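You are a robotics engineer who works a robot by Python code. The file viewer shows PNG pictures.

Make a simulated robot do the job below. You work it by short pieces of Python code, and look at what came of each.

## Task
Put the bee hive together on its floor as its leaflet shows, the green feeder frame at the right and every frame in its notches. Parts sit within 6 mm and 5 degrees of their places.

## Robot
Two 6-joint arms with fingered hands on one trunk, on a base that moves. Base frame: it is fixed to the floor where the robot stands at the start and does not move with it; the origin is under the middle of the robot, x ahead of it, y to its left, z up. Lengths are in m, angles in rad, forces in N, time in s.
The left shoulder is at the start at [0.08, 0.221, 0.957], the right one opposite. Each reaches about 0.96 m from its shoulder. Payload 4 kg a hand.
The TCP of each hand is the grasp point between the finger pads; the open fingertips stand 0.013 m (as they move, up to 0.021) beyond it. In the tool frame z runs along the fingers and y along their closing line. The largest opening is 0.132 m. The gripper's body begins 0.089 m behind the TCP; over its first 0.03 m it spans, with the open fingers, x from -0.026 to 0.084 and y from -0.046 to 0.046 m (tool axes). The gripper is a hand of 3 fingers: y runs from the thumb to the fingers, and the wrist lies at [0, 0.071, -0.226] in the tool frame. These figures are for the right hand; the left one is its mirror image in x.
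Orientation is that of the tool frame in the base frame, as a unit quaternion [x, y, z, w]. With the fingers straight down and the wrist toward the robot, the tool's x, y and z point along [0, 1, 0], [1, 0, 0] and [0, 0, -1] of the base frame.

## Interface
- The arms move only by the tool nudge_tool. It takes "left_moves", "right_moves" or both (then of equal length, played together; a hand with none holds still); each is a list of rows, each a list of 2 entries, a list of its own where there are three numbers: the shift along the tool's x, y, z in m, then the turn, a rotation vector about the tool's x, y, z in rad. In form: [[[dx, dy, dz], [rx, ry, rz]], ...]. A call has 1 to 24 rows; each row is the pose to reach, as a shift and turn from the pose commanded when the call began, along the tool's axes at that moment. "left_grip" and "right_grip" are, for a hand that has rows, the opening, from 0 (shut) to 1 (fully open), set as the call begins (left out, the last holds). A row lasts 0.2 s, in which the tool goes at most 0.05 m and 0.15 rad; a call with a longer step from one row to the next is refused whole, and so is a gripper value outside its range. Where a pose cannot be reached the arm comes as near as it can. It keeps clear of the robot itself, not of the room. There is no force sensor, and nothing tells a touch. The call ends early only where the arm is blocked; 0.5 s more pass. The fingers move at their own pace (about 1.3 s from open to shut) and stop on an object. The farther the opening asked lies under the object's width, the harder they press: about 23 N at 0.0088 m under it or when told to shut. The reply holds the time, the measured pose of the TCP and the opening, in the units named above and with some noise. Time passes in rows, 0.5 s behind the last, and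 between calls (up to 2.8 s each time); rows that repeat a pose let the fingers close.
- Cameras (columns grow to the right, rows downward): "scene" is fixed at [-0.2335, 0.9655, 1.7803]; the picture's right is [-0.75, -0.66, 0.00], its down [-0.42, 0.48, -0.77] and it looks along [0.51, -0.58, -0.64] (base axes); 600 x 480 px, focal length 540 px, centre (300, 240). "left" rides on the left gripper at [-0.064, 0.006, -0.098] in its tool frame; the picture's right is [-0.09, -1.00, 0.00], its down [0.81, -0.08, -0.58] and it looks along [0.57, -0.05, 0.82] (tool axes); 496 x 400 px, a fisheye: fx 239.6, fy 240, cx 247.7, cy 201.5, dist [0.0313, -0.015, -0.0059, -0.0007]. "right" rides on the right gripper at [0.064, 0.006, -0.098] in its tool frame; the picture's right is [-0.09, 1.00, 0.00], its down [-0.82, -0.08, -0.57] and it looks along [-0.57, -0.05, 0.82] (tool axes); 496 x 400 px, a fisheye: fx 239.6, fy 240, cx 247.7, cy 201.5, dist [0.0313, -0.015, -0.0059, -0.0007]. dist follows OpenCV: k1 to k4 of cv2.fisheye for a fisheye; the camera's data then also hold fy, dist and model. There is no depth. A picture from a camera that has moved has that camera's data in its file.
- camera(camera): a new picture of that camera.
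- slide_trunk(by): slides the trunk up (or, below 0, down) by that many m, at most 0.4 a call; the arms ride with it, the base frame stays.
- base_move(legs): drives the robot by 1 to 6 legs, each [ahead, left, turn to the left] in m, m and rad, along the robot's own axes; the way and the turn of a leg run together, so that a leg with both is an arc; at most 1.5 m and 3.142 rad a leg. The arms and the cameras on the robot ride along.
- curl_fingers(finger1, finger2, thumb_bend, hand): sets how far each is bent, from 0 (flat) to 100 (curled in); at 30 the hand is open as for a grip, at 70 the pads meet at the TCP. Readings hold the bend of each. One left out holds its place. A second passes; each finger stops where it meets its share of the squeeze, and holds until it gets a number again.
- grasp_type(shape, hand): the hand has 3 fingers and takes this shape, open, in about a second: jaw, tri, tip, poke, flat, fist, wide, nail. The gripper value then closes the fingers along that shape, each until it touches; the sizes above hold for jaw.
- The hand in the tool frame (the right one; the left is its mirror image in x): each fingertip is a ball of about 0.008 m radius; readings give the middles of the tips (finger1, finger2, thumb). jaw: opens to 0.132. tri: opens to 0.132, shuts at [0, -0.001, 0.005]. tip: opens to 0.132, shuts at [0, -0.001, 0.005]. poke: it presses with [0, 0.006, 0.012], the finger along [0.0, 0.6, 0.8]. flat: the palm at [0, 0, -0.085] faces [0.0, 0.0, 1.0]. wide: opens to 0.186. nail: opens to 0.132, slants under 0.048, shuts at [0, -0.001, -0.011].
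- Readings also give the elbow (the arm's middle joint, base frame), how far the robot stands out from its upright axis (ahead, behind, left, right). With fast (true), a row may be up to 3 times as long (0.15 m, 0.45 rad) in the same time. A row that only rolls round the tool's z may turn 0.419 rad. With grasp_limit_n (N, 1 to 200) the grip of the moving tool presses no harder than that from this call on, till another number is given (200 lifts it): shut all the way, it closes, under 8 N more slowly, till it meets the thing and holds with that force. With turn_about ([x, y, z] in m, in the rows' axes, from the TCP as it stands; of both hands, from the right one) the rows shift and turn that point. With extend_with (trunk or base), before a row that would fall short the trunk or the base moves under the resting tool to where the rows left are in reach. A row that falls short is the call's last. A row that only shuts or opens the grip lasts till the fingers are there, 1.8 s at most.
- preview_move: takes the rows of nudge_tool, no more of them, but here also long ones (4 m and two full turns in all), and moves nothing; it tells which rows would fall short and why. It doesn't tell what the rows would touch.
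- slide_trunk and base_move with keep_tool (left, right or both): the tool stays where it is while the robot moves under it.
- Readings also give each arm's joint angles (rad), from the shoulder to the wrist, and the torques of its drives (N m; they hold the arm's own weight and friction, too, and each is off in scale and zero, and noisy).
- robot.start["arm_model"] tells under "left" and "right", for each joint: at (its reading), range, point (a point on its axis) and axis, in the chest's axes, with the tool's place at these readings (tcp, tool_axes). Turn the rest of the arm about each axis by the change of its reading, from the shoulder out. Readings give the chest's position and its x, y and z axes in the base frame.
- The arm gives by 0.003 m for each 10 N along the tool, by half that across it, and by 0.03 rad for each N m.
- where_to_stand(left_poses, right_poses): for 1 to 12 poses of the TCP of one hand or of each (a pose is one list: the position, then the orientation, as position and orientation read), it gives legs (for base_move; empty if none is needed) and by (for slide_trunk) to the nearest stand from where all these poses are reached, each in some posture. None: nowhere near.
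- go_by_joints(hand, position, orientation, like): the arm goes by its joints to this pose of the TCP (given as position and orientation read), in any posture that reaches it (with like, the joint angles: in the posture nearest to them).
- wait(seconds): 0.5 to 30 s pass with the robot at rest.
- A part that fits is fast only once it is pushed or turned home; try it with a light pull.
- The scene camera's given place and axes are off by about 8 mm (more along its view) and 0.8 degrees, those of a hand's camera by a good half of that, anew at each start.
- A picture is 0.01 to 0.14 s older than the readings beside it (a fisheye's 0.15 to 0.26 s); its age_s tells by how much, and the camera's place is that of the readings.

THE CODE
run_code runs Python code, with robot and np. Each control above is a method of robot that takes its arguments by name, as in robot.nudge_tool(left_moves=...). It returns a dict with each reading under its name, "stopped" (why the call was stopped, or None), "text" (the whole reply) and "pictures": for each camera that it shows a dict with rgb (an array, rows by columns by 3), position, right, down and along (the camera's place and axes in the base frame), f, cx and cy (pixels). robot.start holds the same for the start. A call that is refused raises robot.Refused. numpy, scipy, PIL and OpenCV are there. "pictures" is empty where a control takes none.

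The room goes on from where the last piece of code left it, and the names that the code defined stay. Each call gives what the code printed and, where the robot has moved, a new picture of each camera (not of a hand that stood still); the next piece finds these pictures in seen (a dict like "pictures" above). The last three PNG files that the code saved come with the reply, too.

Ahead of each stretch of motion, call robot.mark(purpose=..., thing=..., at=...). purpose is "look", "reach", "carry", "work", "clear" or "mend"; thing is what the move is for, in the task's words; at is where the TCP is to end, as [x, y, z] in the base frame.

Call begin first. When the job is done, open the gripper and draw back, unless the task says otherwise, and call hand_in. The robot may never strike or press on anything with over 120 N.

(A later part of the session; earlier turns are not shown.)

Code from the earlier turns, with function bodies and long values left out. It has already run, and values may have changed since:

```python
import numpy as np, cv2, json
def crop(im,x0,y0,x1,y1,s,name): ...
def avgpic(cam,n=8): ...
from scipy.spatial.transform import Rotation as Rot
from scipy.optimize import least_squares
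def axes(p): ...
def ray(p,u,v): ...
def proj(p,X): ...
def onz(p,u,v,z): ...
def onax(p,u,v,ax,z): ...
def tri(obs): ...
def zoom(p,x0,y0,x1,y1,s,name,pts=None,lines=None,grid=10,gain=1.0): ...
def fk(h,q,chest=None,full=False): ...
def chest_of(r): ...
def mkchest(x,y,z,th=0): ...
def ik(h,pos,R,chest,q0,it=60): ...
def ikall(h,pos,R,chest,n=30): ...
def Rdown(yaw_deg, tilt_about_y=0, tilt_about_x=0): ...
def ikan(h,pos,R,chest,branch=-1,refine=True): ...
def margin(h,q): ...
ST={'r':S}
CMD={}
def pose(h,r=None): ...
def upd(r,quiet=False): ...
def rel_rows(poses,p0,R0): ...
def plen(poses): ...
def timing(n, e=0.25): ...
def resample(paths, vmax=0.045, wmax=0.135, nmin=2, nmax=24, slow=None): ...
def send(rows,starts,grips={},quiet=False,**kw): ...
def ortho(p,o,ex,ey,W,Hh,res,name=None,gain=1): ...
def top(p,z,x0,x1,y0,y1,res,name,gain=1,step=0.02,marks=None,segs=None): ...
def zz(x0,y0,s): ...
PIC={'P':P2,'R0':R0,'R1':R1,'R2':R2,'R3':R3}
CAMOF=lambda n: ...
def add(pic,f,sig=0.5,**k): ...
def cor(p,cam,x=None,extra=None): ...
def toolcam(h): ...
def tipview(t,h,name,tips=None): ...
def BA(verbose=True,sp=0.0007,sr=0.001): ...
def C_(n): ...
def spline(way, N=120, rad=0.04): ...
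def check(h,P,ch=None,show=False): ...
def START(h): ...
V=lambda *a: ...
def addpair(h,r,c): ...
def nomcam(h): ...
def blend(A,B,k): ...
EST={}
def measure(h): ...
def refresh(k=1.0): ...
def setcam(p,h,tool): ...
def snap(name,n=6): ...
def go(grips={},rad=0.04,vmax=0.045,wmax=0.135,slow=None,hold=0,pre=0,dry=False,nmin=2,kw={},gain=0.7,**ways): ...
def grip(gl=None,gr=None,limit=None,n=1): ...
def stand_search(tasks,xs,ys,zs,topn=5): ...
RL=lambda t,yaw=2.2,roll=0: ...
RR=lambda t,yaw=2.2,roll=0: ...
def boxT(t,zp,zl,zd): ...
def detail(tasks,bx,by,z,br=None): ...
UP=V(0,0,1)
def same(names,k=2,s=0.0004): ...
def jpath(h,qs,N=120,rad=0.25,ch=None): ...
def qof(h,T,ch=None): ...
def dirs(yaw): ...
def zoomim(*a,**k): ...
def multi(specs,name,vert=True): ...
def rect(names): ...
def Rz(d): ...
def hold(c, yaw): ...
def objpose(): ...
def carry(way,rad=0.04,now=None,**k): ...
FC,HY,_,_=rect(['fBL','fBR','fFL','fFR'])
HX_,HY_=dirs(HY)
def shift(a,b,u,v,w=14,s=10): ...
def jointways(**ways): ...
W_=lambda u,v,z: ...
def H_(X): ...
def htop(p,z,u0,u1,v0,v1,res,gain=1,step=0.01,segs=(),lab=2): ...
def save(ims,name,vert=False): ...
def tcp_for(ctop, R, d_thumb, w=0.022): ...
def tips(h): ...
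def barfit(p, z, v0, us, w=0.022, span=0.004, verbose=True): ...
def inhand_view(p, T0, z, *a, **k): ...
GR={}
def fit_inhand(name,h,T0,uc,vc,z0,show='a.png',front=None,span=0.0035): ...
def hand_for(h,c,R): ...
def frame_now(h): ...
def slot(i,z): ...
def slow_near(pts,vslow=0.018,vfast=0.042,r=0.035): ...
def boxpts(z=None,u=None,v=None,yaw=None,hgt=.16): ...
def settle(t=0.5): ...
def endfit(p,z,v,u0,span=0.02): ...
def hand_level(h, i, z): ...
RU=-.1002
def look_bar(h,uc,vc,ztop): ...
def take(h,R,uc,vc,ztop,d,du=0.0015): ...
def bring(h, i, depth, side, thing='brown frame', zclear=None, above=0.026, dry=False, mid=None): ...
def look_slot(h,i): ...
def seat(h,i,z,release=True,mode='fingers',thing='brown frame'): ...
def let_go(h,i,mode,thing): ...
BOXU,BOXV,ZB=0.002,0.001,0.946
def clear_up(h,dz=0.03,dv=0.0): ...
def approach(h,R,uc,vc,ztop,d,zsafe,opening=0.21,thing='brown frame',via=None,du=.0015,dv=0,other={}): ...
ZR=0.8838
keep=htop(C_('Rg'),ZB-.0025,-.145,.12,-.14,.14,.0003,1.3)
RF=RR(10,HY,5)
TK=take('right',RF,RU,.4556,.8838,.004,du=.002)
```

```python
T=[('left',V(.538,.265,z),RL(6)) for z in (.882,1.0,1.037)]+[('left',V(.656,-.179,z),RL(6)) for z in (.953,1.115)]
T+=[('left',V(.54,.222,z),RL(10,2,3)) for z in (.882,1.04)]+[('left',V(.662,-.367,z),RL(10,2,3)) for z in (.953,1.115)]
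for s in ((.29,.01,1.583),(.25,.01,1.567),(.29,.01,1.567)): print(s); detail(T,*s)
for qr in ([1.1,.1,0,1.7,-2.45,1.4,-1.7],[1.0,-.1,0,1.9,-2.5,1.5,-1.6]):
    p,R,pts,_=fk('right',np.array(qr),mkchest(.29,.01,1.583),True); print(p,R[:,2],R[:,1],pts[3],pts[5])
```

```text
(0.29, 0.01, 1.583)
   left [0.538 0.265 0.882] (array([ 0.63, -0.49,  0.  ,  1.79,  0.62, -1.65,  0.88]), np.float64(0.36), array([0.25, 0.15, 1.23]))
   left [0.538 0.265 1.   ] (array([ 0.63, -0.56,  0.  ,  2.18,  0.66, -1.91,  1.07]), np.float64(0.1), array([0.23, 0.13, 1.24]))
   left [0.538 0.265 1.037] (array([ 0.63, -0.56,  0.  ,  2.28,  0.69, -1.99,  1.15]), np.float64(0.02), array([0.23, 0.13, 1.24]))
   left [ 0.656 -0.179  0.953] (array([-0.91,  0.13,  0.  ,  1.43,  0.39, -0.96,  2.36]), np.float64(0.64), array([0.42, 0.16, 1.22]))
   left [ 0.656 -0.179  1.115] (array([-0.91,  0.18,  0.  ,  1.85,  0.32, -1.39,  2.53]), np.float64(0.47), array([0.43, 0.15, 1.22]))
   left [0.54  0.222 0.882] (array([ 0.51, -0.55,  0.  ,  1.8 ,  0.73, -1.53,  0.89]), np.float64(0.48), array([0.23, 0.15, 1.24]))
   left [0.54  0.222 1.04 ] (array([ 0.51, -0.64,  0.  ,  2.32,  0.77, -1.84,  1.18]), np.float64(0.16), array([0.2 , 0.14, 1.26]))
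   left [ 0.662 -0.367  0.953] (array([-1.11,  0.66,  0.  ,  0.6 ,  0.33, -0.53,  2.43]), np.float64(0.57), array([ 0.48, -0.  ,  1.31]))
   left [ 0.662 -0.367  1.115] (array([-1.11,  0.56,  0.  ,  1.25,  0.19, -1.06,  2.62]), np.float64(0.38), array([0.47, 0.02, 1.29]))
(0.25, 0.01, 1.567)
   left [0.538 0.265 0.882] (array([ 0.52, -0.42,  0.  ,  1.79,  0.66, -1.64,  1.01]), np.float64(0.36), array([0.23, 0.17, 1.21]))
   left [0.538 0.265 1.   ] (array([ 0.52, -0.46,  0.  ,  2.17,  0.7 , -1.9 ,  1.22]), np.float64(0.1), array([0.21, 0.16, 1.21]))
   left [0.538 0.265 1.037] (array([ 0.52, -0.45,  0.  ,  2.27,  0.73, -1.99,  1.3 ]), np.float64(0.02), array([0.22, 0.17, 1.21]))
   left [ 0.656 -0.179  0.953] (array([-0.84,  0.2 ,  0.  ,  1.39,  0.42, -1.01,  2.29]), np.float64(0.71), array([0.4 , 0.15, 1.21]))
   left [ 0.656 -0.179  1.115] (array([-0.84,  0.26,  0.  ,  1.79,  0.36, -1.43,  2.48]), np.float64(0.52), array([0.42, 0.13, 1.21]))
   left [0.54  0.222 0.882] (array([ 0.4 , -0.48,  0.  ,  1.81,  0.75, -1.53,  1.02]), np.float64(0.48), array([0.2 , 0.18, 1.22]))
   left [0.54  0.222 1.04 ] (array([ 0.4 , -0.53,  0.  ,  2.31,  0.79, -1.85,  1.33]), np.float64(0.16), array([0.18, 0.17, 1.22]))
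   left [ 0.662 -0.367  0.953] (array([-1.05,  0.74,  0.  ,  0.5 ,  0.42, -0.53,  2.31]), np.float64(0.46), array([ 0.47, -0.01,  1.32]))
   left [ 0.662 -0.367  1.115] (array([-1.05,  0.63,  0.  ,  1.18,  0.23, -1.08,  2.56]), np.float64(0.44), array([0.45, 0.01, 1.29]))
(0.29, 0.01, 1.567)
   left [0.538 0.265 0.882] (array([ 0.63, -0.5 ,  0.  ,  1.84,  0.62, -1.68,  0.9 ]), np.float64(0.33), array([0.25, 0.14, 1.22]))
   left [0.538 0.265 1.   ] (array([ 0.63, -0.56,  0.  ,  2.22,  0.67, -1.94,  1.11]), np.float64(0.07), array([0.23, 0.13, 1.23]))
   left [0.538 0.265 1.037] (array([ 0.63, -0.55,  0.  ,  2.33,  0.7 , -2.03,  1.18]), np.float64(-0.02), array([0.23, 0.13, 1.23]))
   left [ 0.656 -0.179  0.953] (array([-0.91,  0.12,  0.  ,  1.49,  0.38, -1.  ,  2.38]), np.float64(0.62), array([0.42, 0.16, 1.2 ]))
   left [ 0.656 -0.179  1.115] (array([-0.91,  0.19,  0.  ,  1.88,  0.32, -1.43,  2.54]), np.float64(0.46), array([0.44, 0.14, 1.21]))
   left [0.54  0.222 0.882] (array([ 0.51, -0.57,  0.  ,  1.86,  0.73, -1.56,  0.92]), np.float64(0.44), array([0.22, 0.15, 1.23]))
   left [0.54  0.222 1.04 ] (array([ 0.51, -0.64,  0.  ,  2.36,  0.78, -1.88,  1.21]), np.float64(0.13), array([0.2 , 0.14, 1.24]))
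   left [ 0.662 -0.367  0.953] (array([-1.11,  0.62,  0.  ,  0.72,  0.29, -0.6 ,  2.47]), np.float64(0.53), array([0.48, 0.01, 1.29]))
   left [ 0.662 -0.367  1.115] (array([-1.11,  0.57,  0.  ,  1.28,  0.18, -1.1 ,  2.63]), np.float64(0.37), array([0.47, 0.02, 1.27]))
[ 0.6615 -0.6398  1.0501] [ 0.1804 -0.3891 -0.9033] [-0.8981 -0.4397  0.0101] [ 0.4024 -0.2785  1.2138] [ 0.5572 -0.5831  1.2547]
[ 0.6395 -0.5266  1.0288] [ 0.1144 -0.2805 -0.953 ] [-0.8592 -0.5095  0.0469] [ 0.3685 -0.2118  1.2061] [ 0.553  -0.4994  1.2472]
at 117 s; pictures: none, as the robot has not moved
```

```python
def drive(x,y,th=0.0,**k):
    b=np.array(ST['r']['robot x, y, heading']); d=Rz(-np.degrees(b[2]))@V(x-b[0],y-b[1],0)
    r=upd(robot.base_move(legs=[[float(d[0]),float(d[1]),0.0 if abs(th-b[2])<0.02 else float(th-b[2])]],**k),True)
    print('base',r['robot x, y, heading'],'stopped',r['stopped'],[l for l in r['text'].split('\n') if 'short' in l or 'bump' in l]); refresh(1.0); return r
def slide(by,**k):
    r=upd(robot.slide_trunk(by=float(by),**k),True); print('chest',r['chest position'],'stopped',r['stopped'],[l for l in r['text'].split('\n') if 'short' in l]); refresh(1.0); return r
clear_up('right',0.03)
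snap('Rg'); save([htop(C_('Rg'),ZB-.0025,-.145,.12,-.14,.14,.0003,1.3)],'b.png')
b=np.array(ST['r']['robot x, y, heading']); mv=V(.25-b[0],.008-b[1],0)
RB1=RL(7,HY,-2); gB1=tcp_for(W_(RU+.002,.5400,ZR),RB1,.005)
Tpr=fk('right',np.array([1.05,.15,0,1.7,-2.45,1.5,-1.7]),chest_of(ST['r'])); print(Tpr[0],gB1)
wl=[(gB1+UP*.085-mv,RB1)]; wr=[(CMD['right'][0]+V(0,-.06,.05),CMD['right'][1]),Tpr]
go(left=wl,right=wr,dry=True,rad=.05);
```

```text
t 117.8 rows 2 stopped None chest z 1.5664
   right [ 0.6602 -0.3263  0.9731] err mm [-1.7  2.7 -1.8] deg [-0.12  0.07  0.24] w 0.027 q [ 0.18  0.05  0.    1.62 -2.34  1.66 -1.76]
[ 0.5495 -0.7612  1.0509] [0.5399 0.2626 0.8834]
 check left min margin 0.22 at 9/12 lowest elbow [0.2202 0.0896 1.19  ]
 check right min margin 0.18 at 2/12 lowest elbow [ 0.2678 -0.3756  1.1928]
rows 12 left hand would fall short: row 11, 12 (row 11: the arm would meet the robot's body; short by 0.012 m and 0.035 rad; no clear posture reaches the last pose from here; it does with the base 0.071 m ahead and 0.071 to the left; it does with the tool turned by [-0.017, 0.262, 0.017] rad about the base axes; with extend_with the robot looks for a place from which the rows are in reach)
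at 118 s; pictures: scene, right, b.png
```

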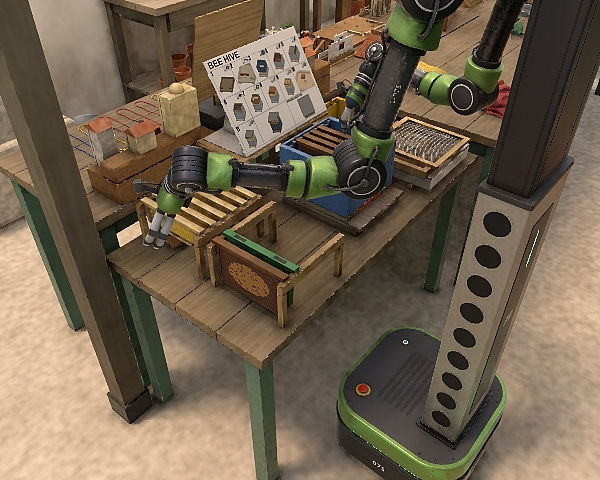

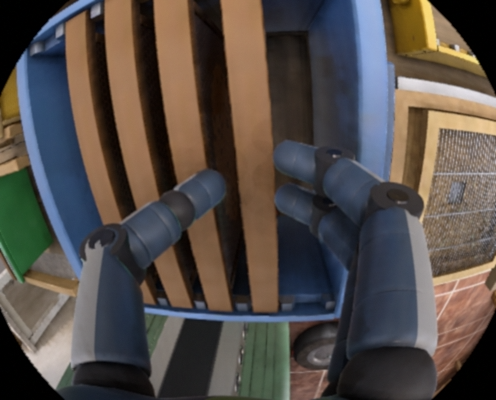

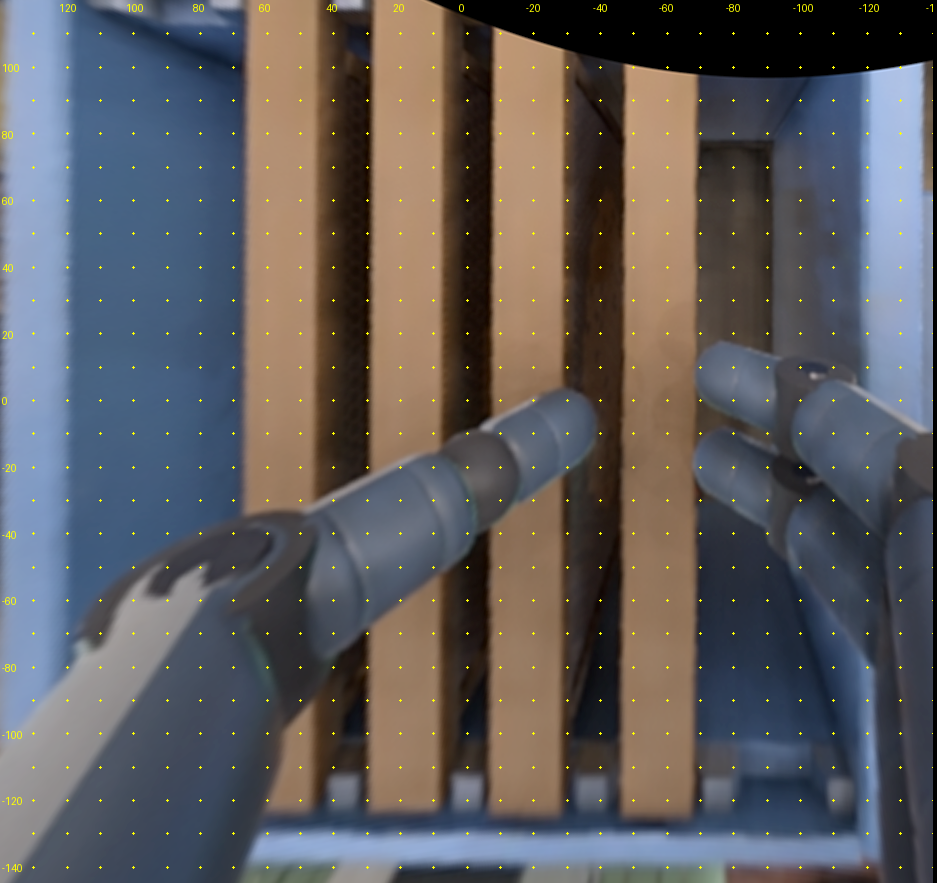

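```python
def hypo(h,poses,bx,by,z):
    # preview as if the robot stood at (bx,by) with its chest at z
    c,C=chest_of(ST['r']); Q=[(c+C@(p-V(bx+.003,by,z)),C@R) for p,R in poses]
    t=robot.preview_move(**{h+'_moves':rel_rows(Q,*CMD[h])})['text'].split('\n')[0]; return t[:150]
for s in ((.21,.01,1.583),(.18,.01,1.583),(.15,.01,1.583),(.12,.01,1.567),(.18,.02,1.567)):
    RB=RL(8,HY,-2); RG=RL(10,HY,3)
    ps=[(V(.54,.265,z),RB) for z in (.95,.882,1.0,1.037)]+[(V(.6,.0,1.115),RB)]+[(V(.656,-.179,z),RB) for z in (1.115,.953)]+[(V(.6,0,1.0),RG)]+[(V(.54,.222,z),RG) for z in (.882,1.04)]
    ch=mkchest(*s); print(s,[round(float(margin('left',ikan('left',p,R,ch))),2) for p,R in ps],np.round([ikan('left',p,R,ch)[1] for p,R in ps[:4]],2),hypo('left',ps,*s))
```

```text
(0.21, 0.01, 1.583) [0.33, 0.48, 0.21, 0.13, 0.41, 0.6, 0.79, 0.66, 0.53, 0.21] [-0.38 -0.34 -0.39 -0.38] left hand would fall short: row 6 (row 6: the arm would meet the other arm; short by 0.011 m and 0.0 rad; another posture of the arm reaches the last 
(0.18, 0.01, 1.583) [0.34, 0.49, 0.23, 0.14, 0.42, 0.63, 0.85, 0.73, 0.55, 0.22] [-0.3  -0.27 -0.31 -0.3 ] left hand would fall short: row 6, 7 (row 6: the arm would meet the other arm; short by 0.031 m and 0.0 rad; another posture of the arm reaches the la
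(0.15, 0.01, 1.583) [0.35, 0.51, 0.24, 0.16, 0.41, 0.65, 0.92, 0.75, 0.56, 0.23] [-0.23 -0.19 -0.23 -0.22] left hand would fall short: row 6, 7 (row 6: the arm would meet the other arm; short by 0.034 m and 0.0 rad; another posture of the arm reaches the la
(0.12, 0.01, 1.567) [0.33, 0.48, 0.22, 0.13, 0.37, 0.63, 0.92, 0.7, 0.54, 0.21] [-0.16 -0.13 -0.15 -0.14] left hand would fall short: row 6, 7, 8 (row 6: the arm would meet the other arm; short by 0.006 m and 0.0 rad; another posture of the arm reaches the
(0.18, 0.02, 1.567) [0.33, 0.48, 0.21, 0.13, 0.39, 0.61, 0.81, 0.7, 0.54, 0.22] [-0.32 -0.29 -0.32 -0.3 ] left hand would fall short: row 6, 7 (row 6: the arm would meet the other arm; short by 0.043 m and 0.0 rad; another posture of the arm reaches the la
at 118 s; pictures: scene
```

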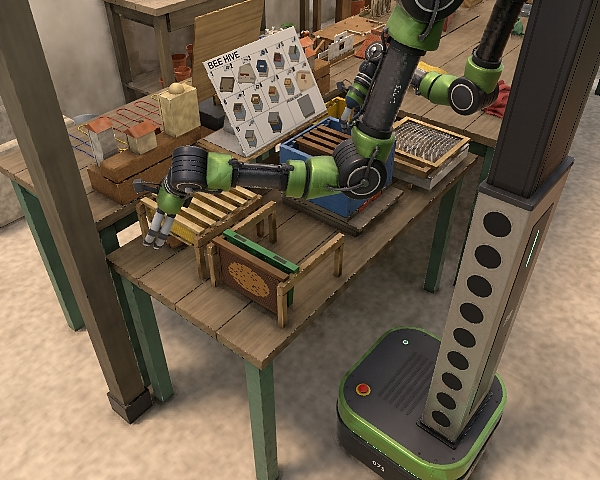

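```python
b=np.array(ST['r']['robot x, y, heading']); mv=V(.205-b[0],.008-b[1],0)
RB1=RL(6,HY,-2); gB1=tcp_for(W_(RU+.002,.5400,ZR),RB1,.005)
wl=[(gB1+UP*.09-mv,RB1)]; wr=[(CMD['right'][0]+V(0,-.06,.05),CMD['right'][1]),Tpr]
rows=go(left=wl,right=wr,dry=True,rad=.05)
txt=robot.preview_move(left_moves=rel_rows(rows['left'],*CMD['left']),right_moves=rel_rows(rows['right'],*CMD['right']))['text']
if 'every row' in txt:
    robot.mark(purpose='reach',thing='brown frame',at=gB1.tolist())
    go(left=wl,right=wr,rad=.05,grips={'left':.205})
    drive(.205,.008)
    snap('Lt'); snap('Rp')
    save([htop(C_('Lt'),ZR,-.25,.04,.45,.60,.00025,1.3),htop(C_('Rp'),ZB-.0025,-.145,.145,-.145,.145,.0004,1.3)],'a.png')
```

```text
check left min margin 0.22 at 10/12 lowest elbow [0.2305 0.1    1.1899]
 check right min margin 0.18 at 2/12 lowest elbow [ 0.2678 -0.3756  1.1928]
rows 12 every row is in reach
t 121.4 rows 12 stopped None chest z 1.567
   left [0.4818 0.1277 0.9727] err mm [-0.9 -0.7 -0.7] deg [ 0.18 -0.01  0.03] w 0.0269 q [ 0.39 -0.36  0.    2.04  0.67 -1.79  1.29]
   right [ 0.5485 -0.7626  1.0488] err mm [-1.  -1.4 -2.1] deg [0.25 0.2  0.04] w 0.0273 q [ 1.05  0.15  0.    1.7  -2.45  1.5  -1.7 ]
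base [0.2022, 0.0056, 0.007] stopped None []
at 124 s; pictures: scene, right, left, a.png
```

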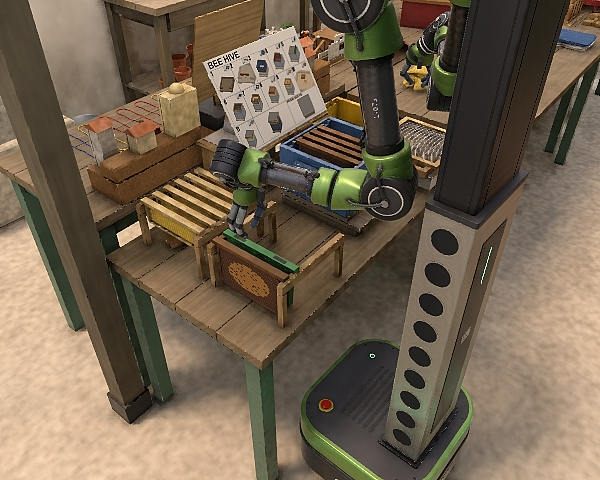

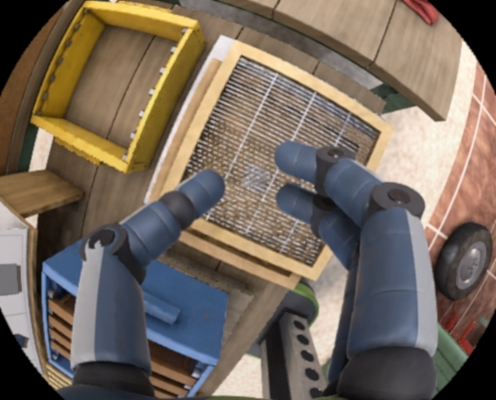

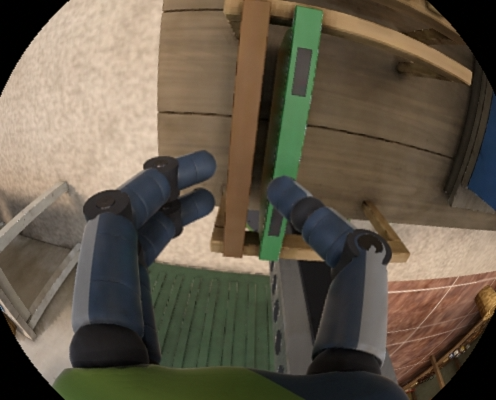

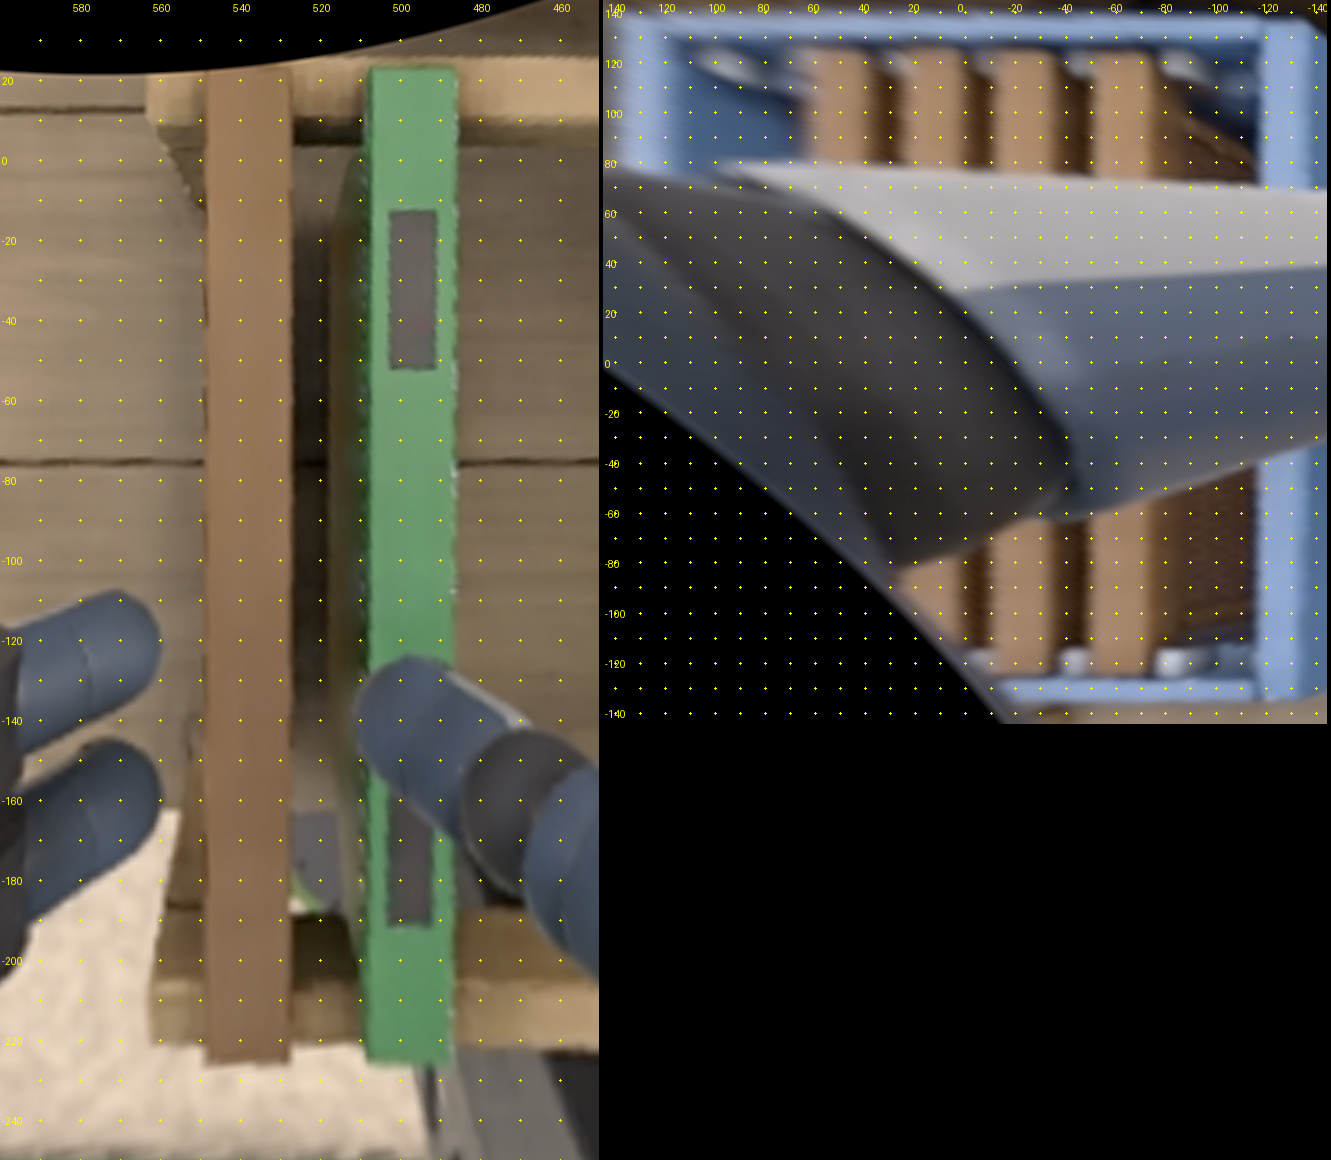

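```python
RU=-.1012
g=tcp_for(W_(RU+.0015,.5385,ZR),RB1,.0045)
go(left=[(g+UP*.05,RB1),(g+UP*.018,RB1)],vmax=0.025,hold=2)
B=look_bar('left',RU,.5382,ZR)
```

```text
t 124.9 rows 6 stopped None chest z 1.5682
   left [0.5401 0.2618 0.9011] err mm [ 1.5  0.8 -0.9] deg [0.2  0.08 0.03] w 0.0269 q [ 0.4  -0.34  0.    1.8   0.65 -1.64  1.15]
   u -31  L 550.2 (3.0)  R 530.1 (9.0)  w 20.1  mid 540.1
   u -51  L 550.3 (3.5)  R 530.0 (10.1)  w 20.3  mid 540.1
   u -71  L 550.2 (3.9)  R 530.1 (9.2)  w 20.1  mid 540.1
   u -151  L 550.4 (1.8)  R 530.2 (15.4)  w 20.2  mid 540.3
   u -176  L 551.2 (2.6)  R 530.1 (1.2)  w 21.1  mid 540.7
   u -201  L 551.7 (3.6)  R 531.0 (2.7)  w 20.7  mid 541.4
 bar v 541.2 yaw -0.20 end -120.0 -> top is -3.6 mm higher than taken
[[ -85.5358  560.7665  898.7217]
 [-109.9458  561.5852  895.6166]
 [ -98.2183  517.1852  896.0223]]
at 125 s; pictures: scene, left, a.png
```

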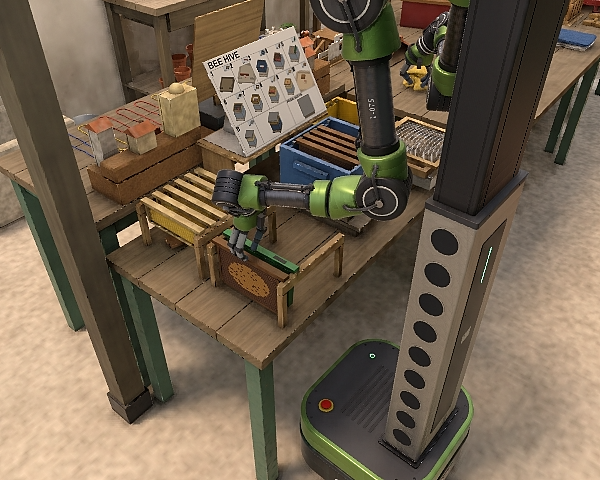

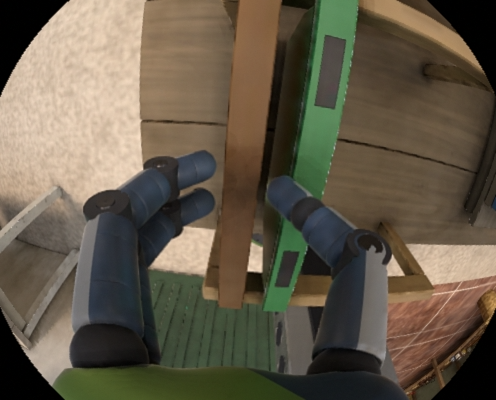

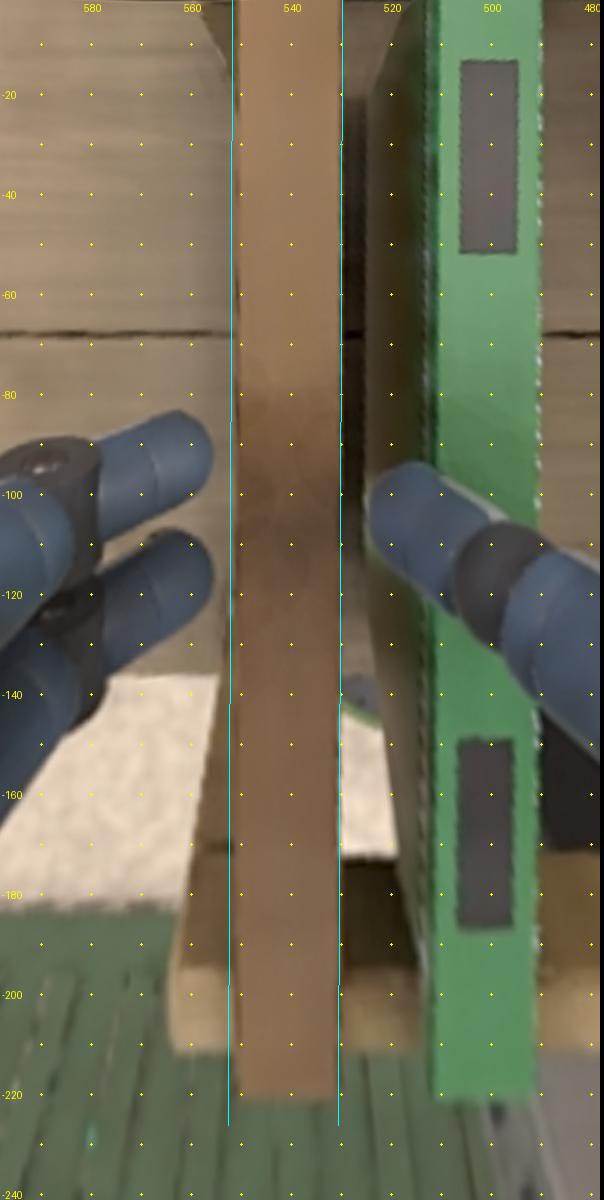

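```python
old=PIC['Lt']; print(old['age_s'],EST['left'][0],pose('left')[0],fk('left',ST['r']['left_joint angles'],chest_of(ST['r']))[0])
settle(); B=look_bar('left',RU,.5400,ZR)
print(PIC['Lt']['age_s'],EST['left'][0],pose('left')[0],fk('left',ST['r']['left_joint angles'],chest_of(ST['r']))[0])
print([shift(old,PIC['Lt'],u,v,12,5) for u,v in [(330,70),(286,270),(231,305)]])
```

```text
0.213 [0.5401 0.2618 0.9011] [0.5398 0.2621 0.9008] [0.5391 0.2623 0.9038]
   u -31  L 550.9 (3.6)  R 530.3 (8.9)  w 20.6  mid 540.6
   u -51  L 550.8 (4.3)  R 530.2 (9.6)  w 20.6  mid 540.5
   u -71  L 550.8 (4.9)  R 530.2 (8.6)  w 20.6  mid 540.5
   u -151  L 555.5 (3.8)  R 530.3 (15.2)  w 25.2  mid 542.9
   u -176  L 551.0 (3.2)  R 530.0 (2.8)  w 21.0  mid 540.5
   u -201  L 555.3 (1.0)  R 530.9 (3.4)  w 24.4  mid 543.1
 bar v 541.3 yaw -0.10 end -123.3 -> top is -1.2 mm higher than taken
[[ -85.5708  560.82    898.7189]
 [-109.981   561.62    895.6106]
 [ -98.2192  517.2291  896.0144]]
0.224 [0.54   0.2619 0.901 ] [0.5398 0.2621 0.9008] [0.5395 0.2625 0.9038]
[(array([ 1. , -0.7]), 0.98), (array([-0.1,  2.6]), 0.99), (array([0., 2.]), 0.93)]
at 125 s; pictures: scene, a.png
```

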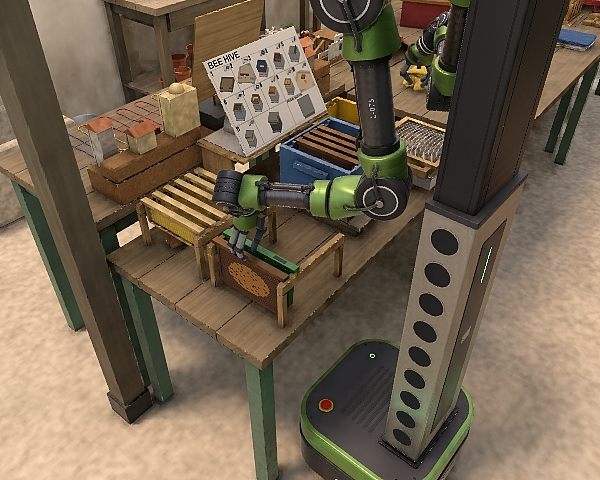

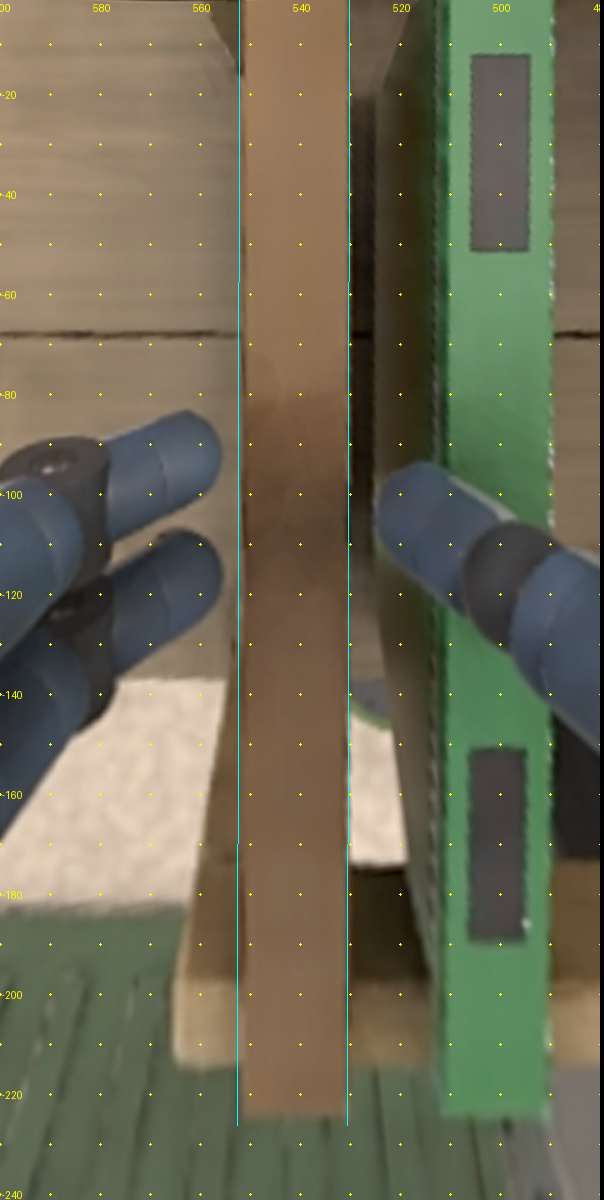

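```python
TK=take('left',RB1,RU,.5406,.883,.0048)
if TK: print(ST['r']['left_width']); rows=bring('left',0,.147,0.0,dry=True,above=.028,mid=W_(-.04,.27,ZB+.172)); print([H_(p).round(3).tolist() for p,R in rows['left']])
```

```text
t 126.6 rows 3 stopped None chest z 1.5682
   left [0.5379 0.2631 0.8827] err mm [-0.6 -0.  -0.1] deg [-0.18 -0.17  0.05] w 0.0267 q [ 0.42 -0.33  0.    1.74  0.65 -1.6   1.1 ]
[[ -87.6557  562.08    880.2778]
 [-112.0527  562.87    877.0654]
 [-100.3145  518.4774  877.8226]]
t 127.8 left [0.5381 0.2628 0.8822] w 0.0188 [[-0.0121, 0.0162, 0.0051], [0.012, 0.0161, 0.0045], [-0.0005, -0.0169, 0.0028]] [-2.83, 6.33, 0.12, 7.45, 0.95, -0.3, -0.37]
[[ -88.0946  556.5506  878.953 ]
 [-112.1195  556.4064  876.9629]
 [ -99.726   523.3818  878.9422]]
 in hand: dv -0.0 mm dz -2.8 mm yaw -0.16 pitch(front up) 1.27; end -125.1; res [-0.1  0.6 -0.6  0.5 -0.7  0.1 -2.1  0.3  0.6  0.2 -0.4  0.4 -3.5  2.3 -0.2 -2.8  0.4]
0.0188
 check left min margin 0.10 at 4/22 lowest elbow [0.2734 0.2292 1.1921]
rows 22 every row is in reach
[[-0.101, 0.54, 0.89], [-0.101, 0.54, 0.907], [-0.101, 0.54, 0.942], [-0.101, 0.54, 0.987], [-0.099, 0.533, 1.03], [-0.09, 0.494, 1.049], [-0.081, 0.451, 1.062], [-0.071, 0.409, 1.075], [-0.062, 0.367, 1.088], [-0.052, 0.325, 1.101], [-0.043, 0.282, 1.112], [-0.032, 0.238, 1.117], [-0.022, 0.194, 1.117], [-0.011, 0.15, 1.116], [-0.002, 0.115, 1.115], [0.002, 0.095, 1.108], [0.003, 0.094, 1.084], [0.003, 0.094, 1.045], [0.003, 0.094, 1.005], [0.003, 0.094, 0.985], [0.003, 0.094, 0.976], [0.003, 0.094, 0.976]]
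at 128 s; pictures: scene, left, a.png
```

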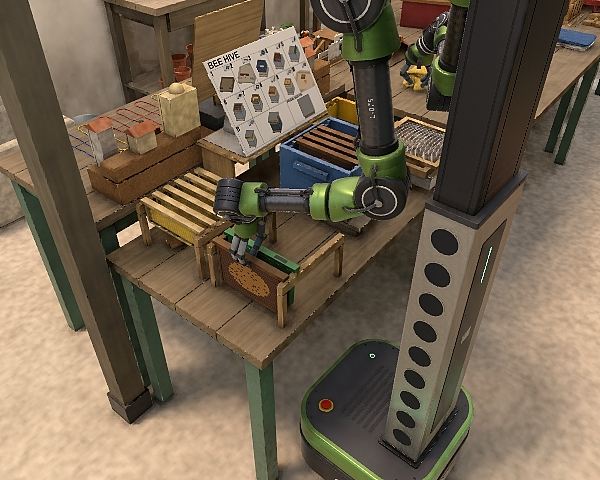

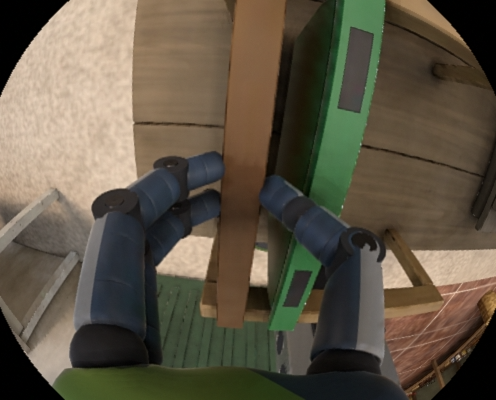

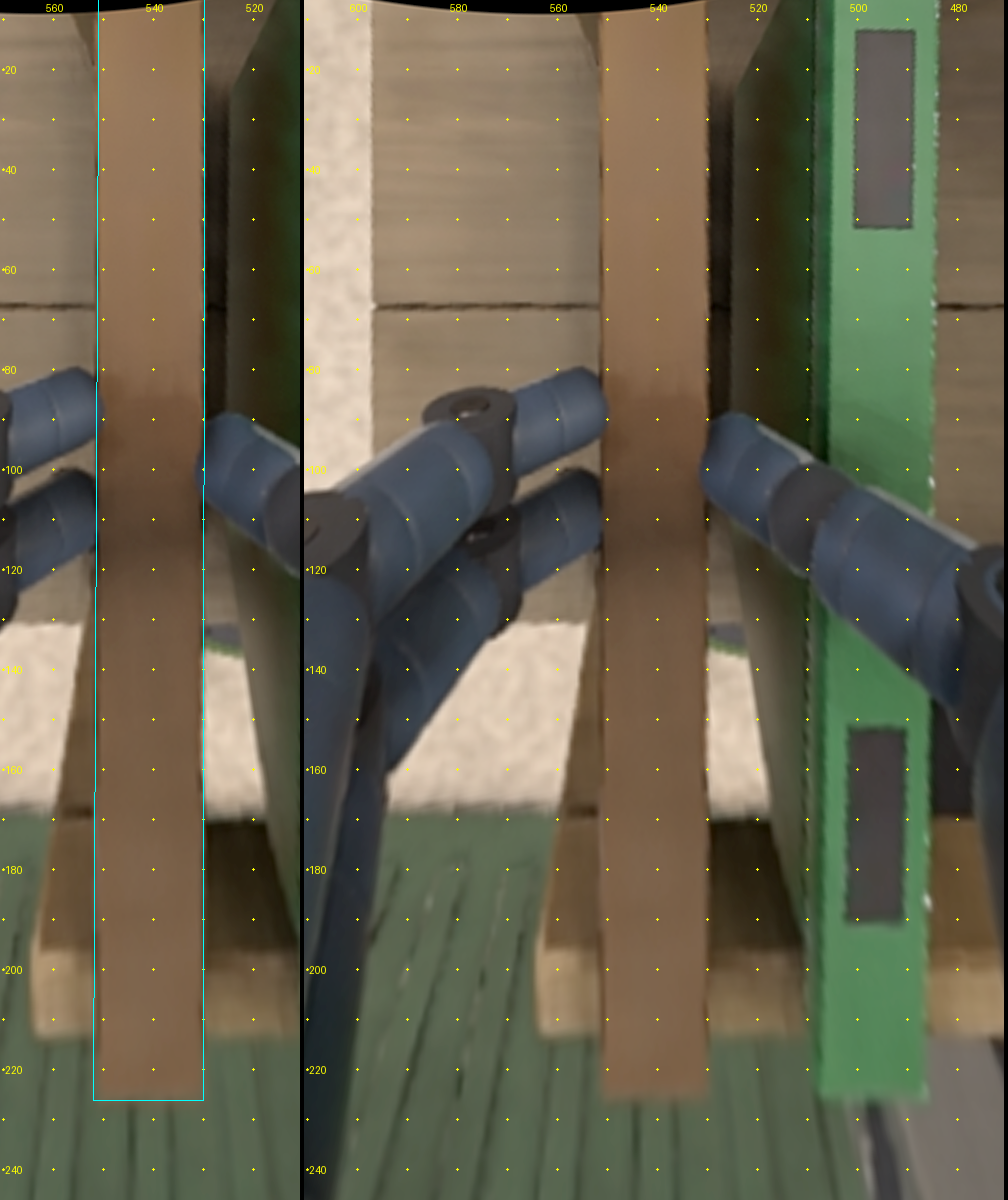

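```python
def fit_inhand(name,h,T0,uc,vc,z0,front=None,span=0.0035,hw=None):
    hw=hw or (.0106 if h=='left' else .011)
    q=dict(PIC[name]); setcam(q,h,T0); q=cor(q,h)
    us=uc+np.array([.072,.055,.04,-.045,-.065,-.085,-.105])
    E=barfit(q,z0,vc,us,w=2*hw,span=span,verbose=False)
    uu=np.r_[E[:,0],E[:,0]]; vv=np.r_[E[:,1]-hw,E[:,3]+hw]
    k=least_squares(lambda k:(k[0]*uu+k[1]-vv)/.0004,np.polyfit(uu,vv,1),loss='cauchy',x_scale=[.01,.001]).x
    E=barfit(q,z0,lambda u:np.polyval(k,u),us,w=2*hw,span=0.0017,verbose=False)
    ue,ge=endfit(q,z0,np.polyval(k,uc-.125),uc-.128) if front is None else (front,0)
    def model(x): return W_(uc,x[0],z0+x[1]),Rz(HY+x[2])@Rot.from_euler('y',x[3],degrees=True).as_matrix()
    def res(x):
        c,R=model(x); out=[]
        def hit(u,v):
            o=q['position']; d=W_(u,v,z0)-o; return R.T@(o+d*((c-o)@R[:,2])/(d@R[:,2])-c)
        for u,vl,_,vr,_ in E: out+=[(hit(u,vl)[1]-hw)/.0004,(hit(u,vr)[1]+hw)/.0004]
        out+=[(hit(ue,np.polyval(k,ue))[0]+.125)/.0005,x[1]/.0006,x[3]/3]
        return np.array(out)
    s=least_squares(res,[vc,0,0,0],loss='soft_l1',x_scale=[.001,.001,1,1]); c,R=model(s.x)
    print(' in hand: dv %.1f mm dz %.1f mm yaw %.2f pitch(front up) %.2f; end %.1f; res'%((s.x[0]-vc)*1e3,s.x[1]*1e3,s.x[2],s.x[3],(ue-uc)*1e3),res(s.x).round(1))
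    GR[h]=(T0[1].T@(c-T0[0]),T0[1].T@R)
    cs=[c+R@V(a,b,0) for a,b in [(.125,hw),(-.125,hw),(-.125,-hw),(.125,-hw)]]
    cs=[H_(q['position']+(X-q['position'])*(z0-q['position'][2])/(X[2]-q['position'][2]))[:2] for X in cs]
    return htop(q,z0,uc-.145,uc+.095,vc-.03,vc+.03,.0002,1.3,segs=[(cs[0],cs[1]),(cs[1],cs[2]),(cs[2],cs[3])])
fit_inhand('La','left',*TK)
def bring_over(h,i,depth,mid,thing,zc=None,side=0):
    c=CMD[h]; T1=hand_level(h,i,ZB+depth+.018); T1=(T1[0]+HY_*side,T1[1])
    robot.mark(purpose='carry',thing=thing,at=(T1[0]-UP*(depth+.015)).tolist())
    way=[(V(*c[0][:2],zc or c[0][2]+depth+.008),c[1]),(mid,T1[1]),T1]
    go(**{h:way},rad=[0,.025,.06,0],slow=slow_near([c[0],T1[0]],.014,.045,.04)); settle(); look_slot(h,i)
bring_over('left',0,.147,W_(-.04,.27,ZB+.17),'brown frame')
snap('Rp'); snap('P9'); save([zoomim(PIC['P9'],265,60,400,180,6),zoomim(PIC['Rp'],0,220,200,400,4,gain=1.3)],'c.png')
```

```text
in hand: dv -0.1 mm dz -0.2 mm yaw -0.13 pitch(front up) 0.11; end -125.1; res [ 0.1  0.7 -0.4  0.2 -0.4 -0.  -1.4  0.1  1.6 -0.4  0.6 -0.2 -2.4  1.6  0.  -0.3  0. ]
t 132.1 rows 19 stopped None chest z 1.5681
   left [ 0.6553 -0.18    1.1116] err mm [-0.9 -0.4  1.1] deg [-0.15  0.21  0.06] w 0.0188 q [-0.78  0.33  0.    1.69  0.38 -1.45  2.42]
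 in hand: dv 0.7 mm dz 0.1 mm yaw 0.18 pitch(front up) -0.41; end -123.7; res [-0.1 -0.3  0.1  0.1  0.1  0.1  0.8 -0.3  1.  -0.6 -0.7 -0.2 -0.2  0.5  0.   0.2 -0.1]
 frame (array([ 126.1085,   95.2013, 1112.6537]), array([-123.8887,   94.5205, 1111.6957]))  slot v 94.4
at 133 s; pictures: scene, left, a.png, b.png, c.png
```

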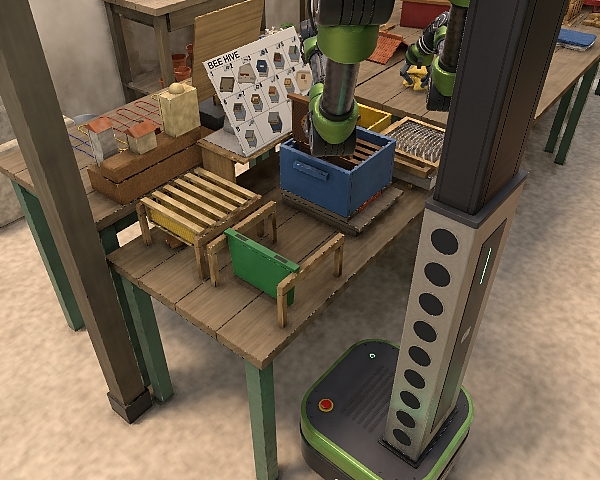

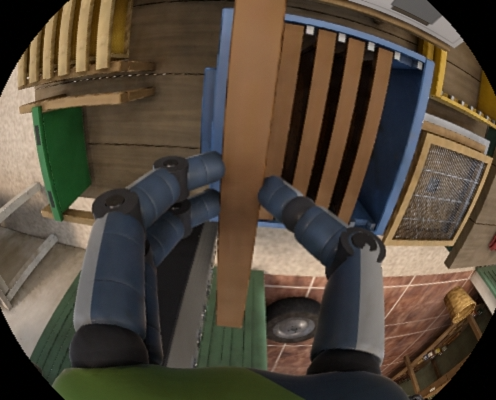

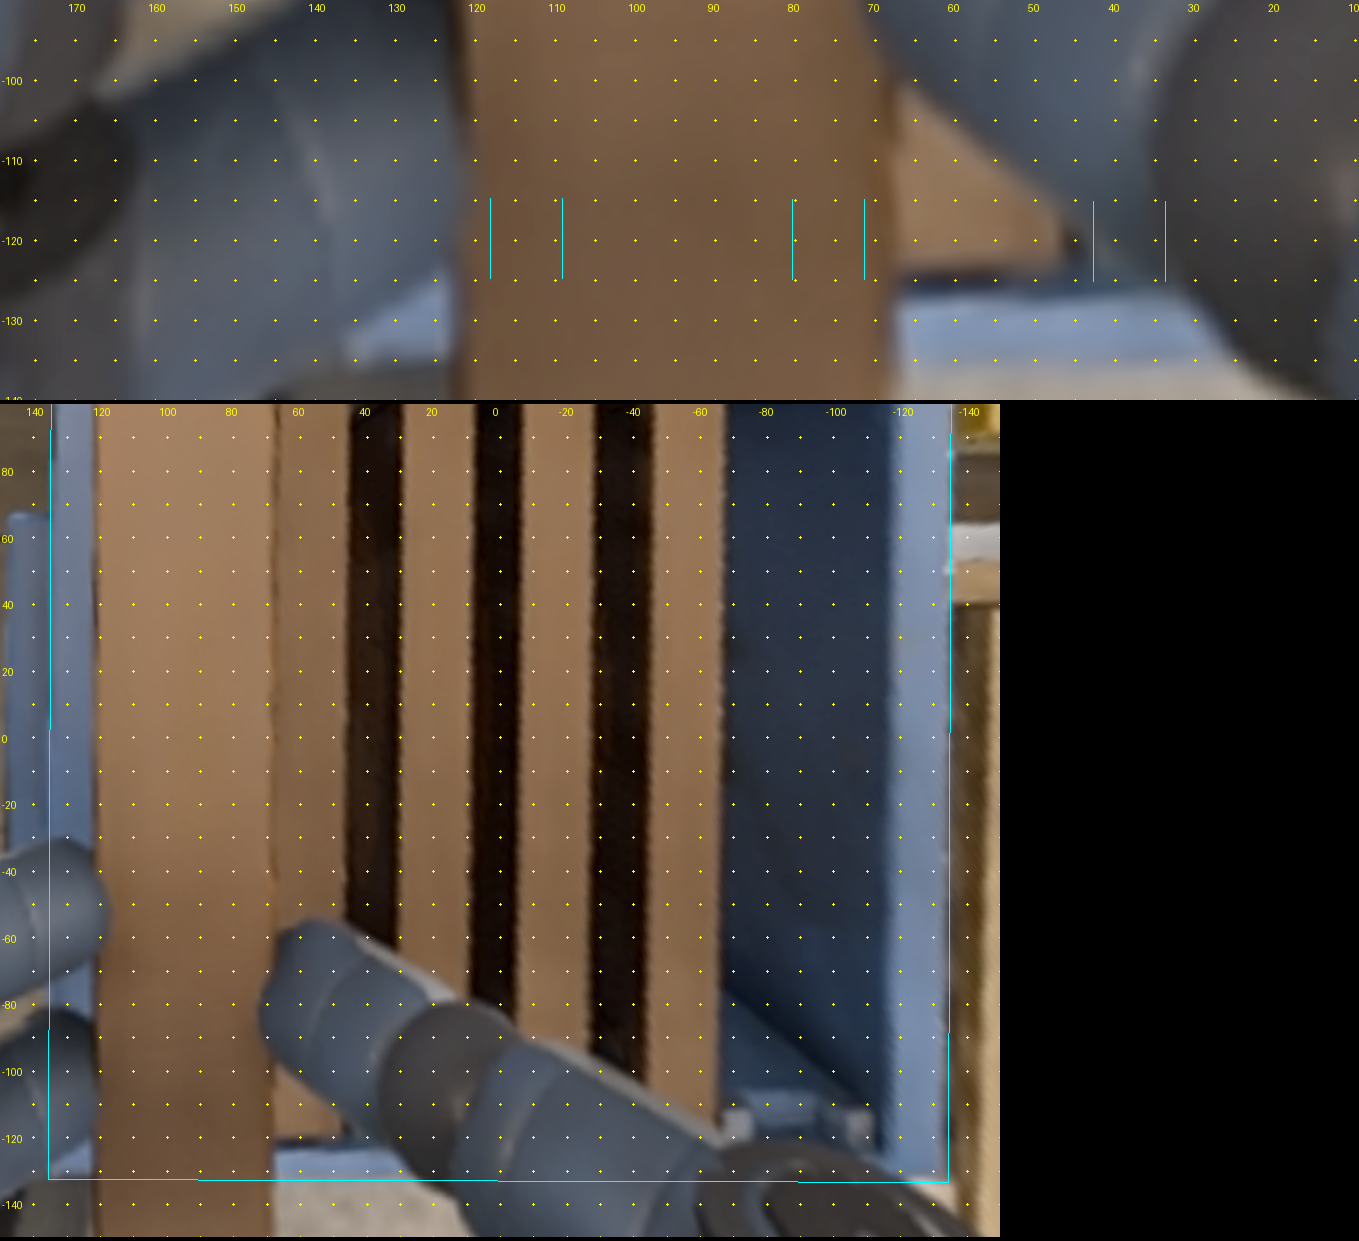

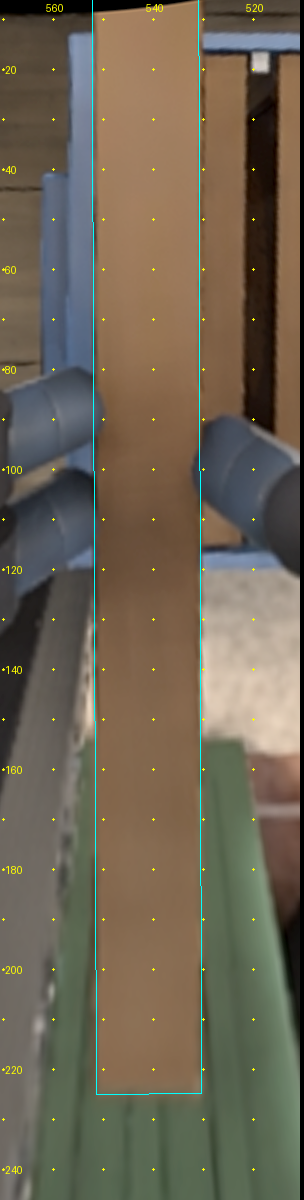

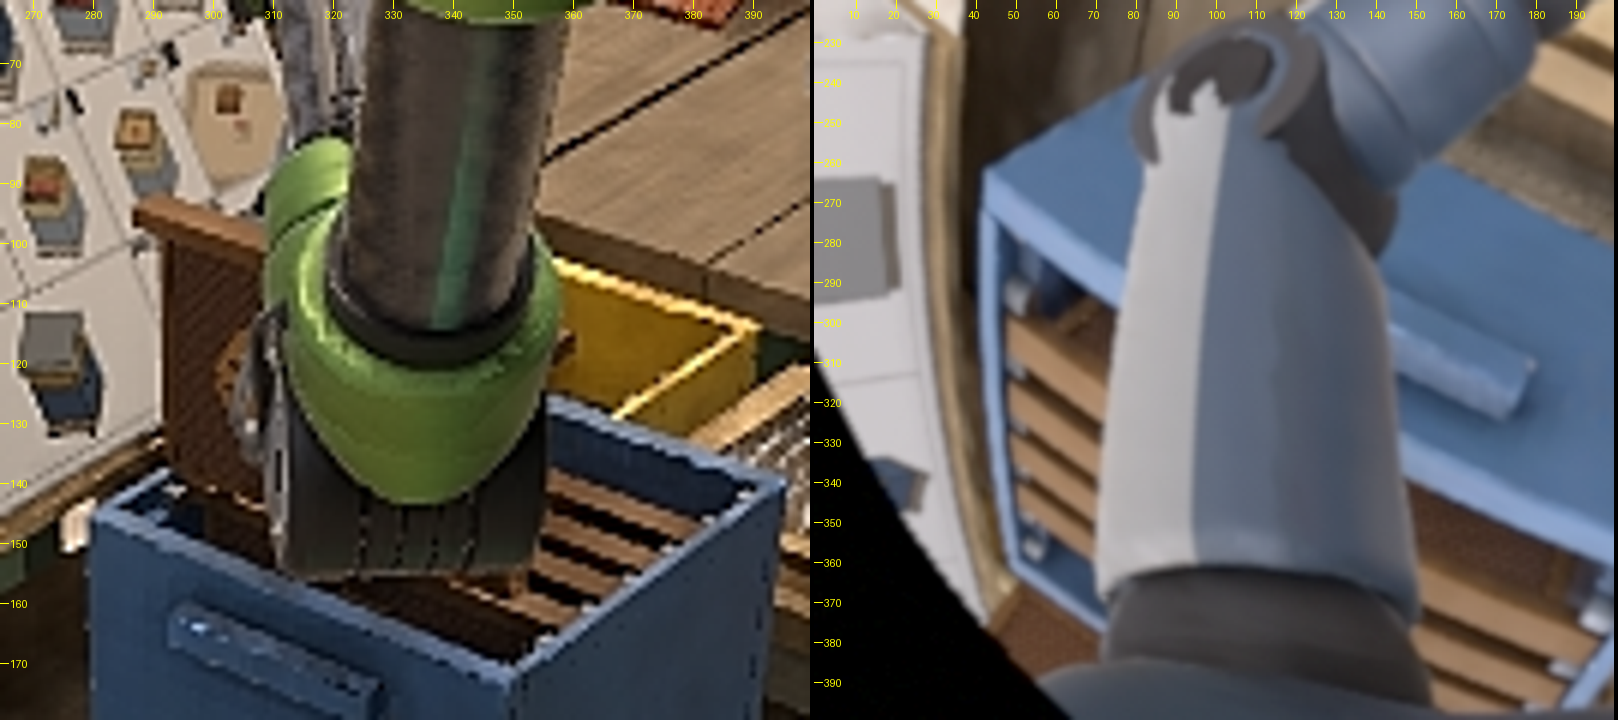

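```python
import inspect
T2=hand_level('left',0,ZB+0.028)
robot.mark(purpose='carry',thing='brown frame',at=hand_level('left',0,ZB+0.012)[0].tolist())
c=CMD['left']; print(c[0],T2[0])
go(left=[T2],slow=slow_near([c[0],T2[0]],.014,.03,.03))
settle(); look_slot('left',0); print(tips('left')*1000)
```

```text
[ 0.6554 -0.1798  1.1114] [ 0.6561 -0.1803  0.9733]
t 134.9 rows 8 stopped None chest z 1.5681
   left [ 0.6563 -0.1805  0.974 ] err mm [ 0.2 -0.2  0.8] deg [ 0.14  0.1  -0.04] w 0.0188 q [-0.78  0.28  0.    1.35  0.43 -1.1   2.25]
 in hand: dv 0.2 mm dz -0.1 mm yaw 0.09 pitch(front up) -0.13; end -124.4; res [ 0.2  0.2 -0.3  0.2 -0.3 -0.  -0.2 -0.8  0.9  0.   0.1  1.3 -1.3  0.  -0.  -0.1 -0. ]
 frame (array([127.2445,  93.0098, 974.2549]), array([-122.7506,   94.436 ,  974.9011]))  slot v 94.4
[[ 15.4506 109.483  970.6984]
 [ -8.5847 109.5132 968.8319]
 [  3.5792  76.3993 970.742 ]]
at 135 s; pictures: scene, left, a.png, b.png
```

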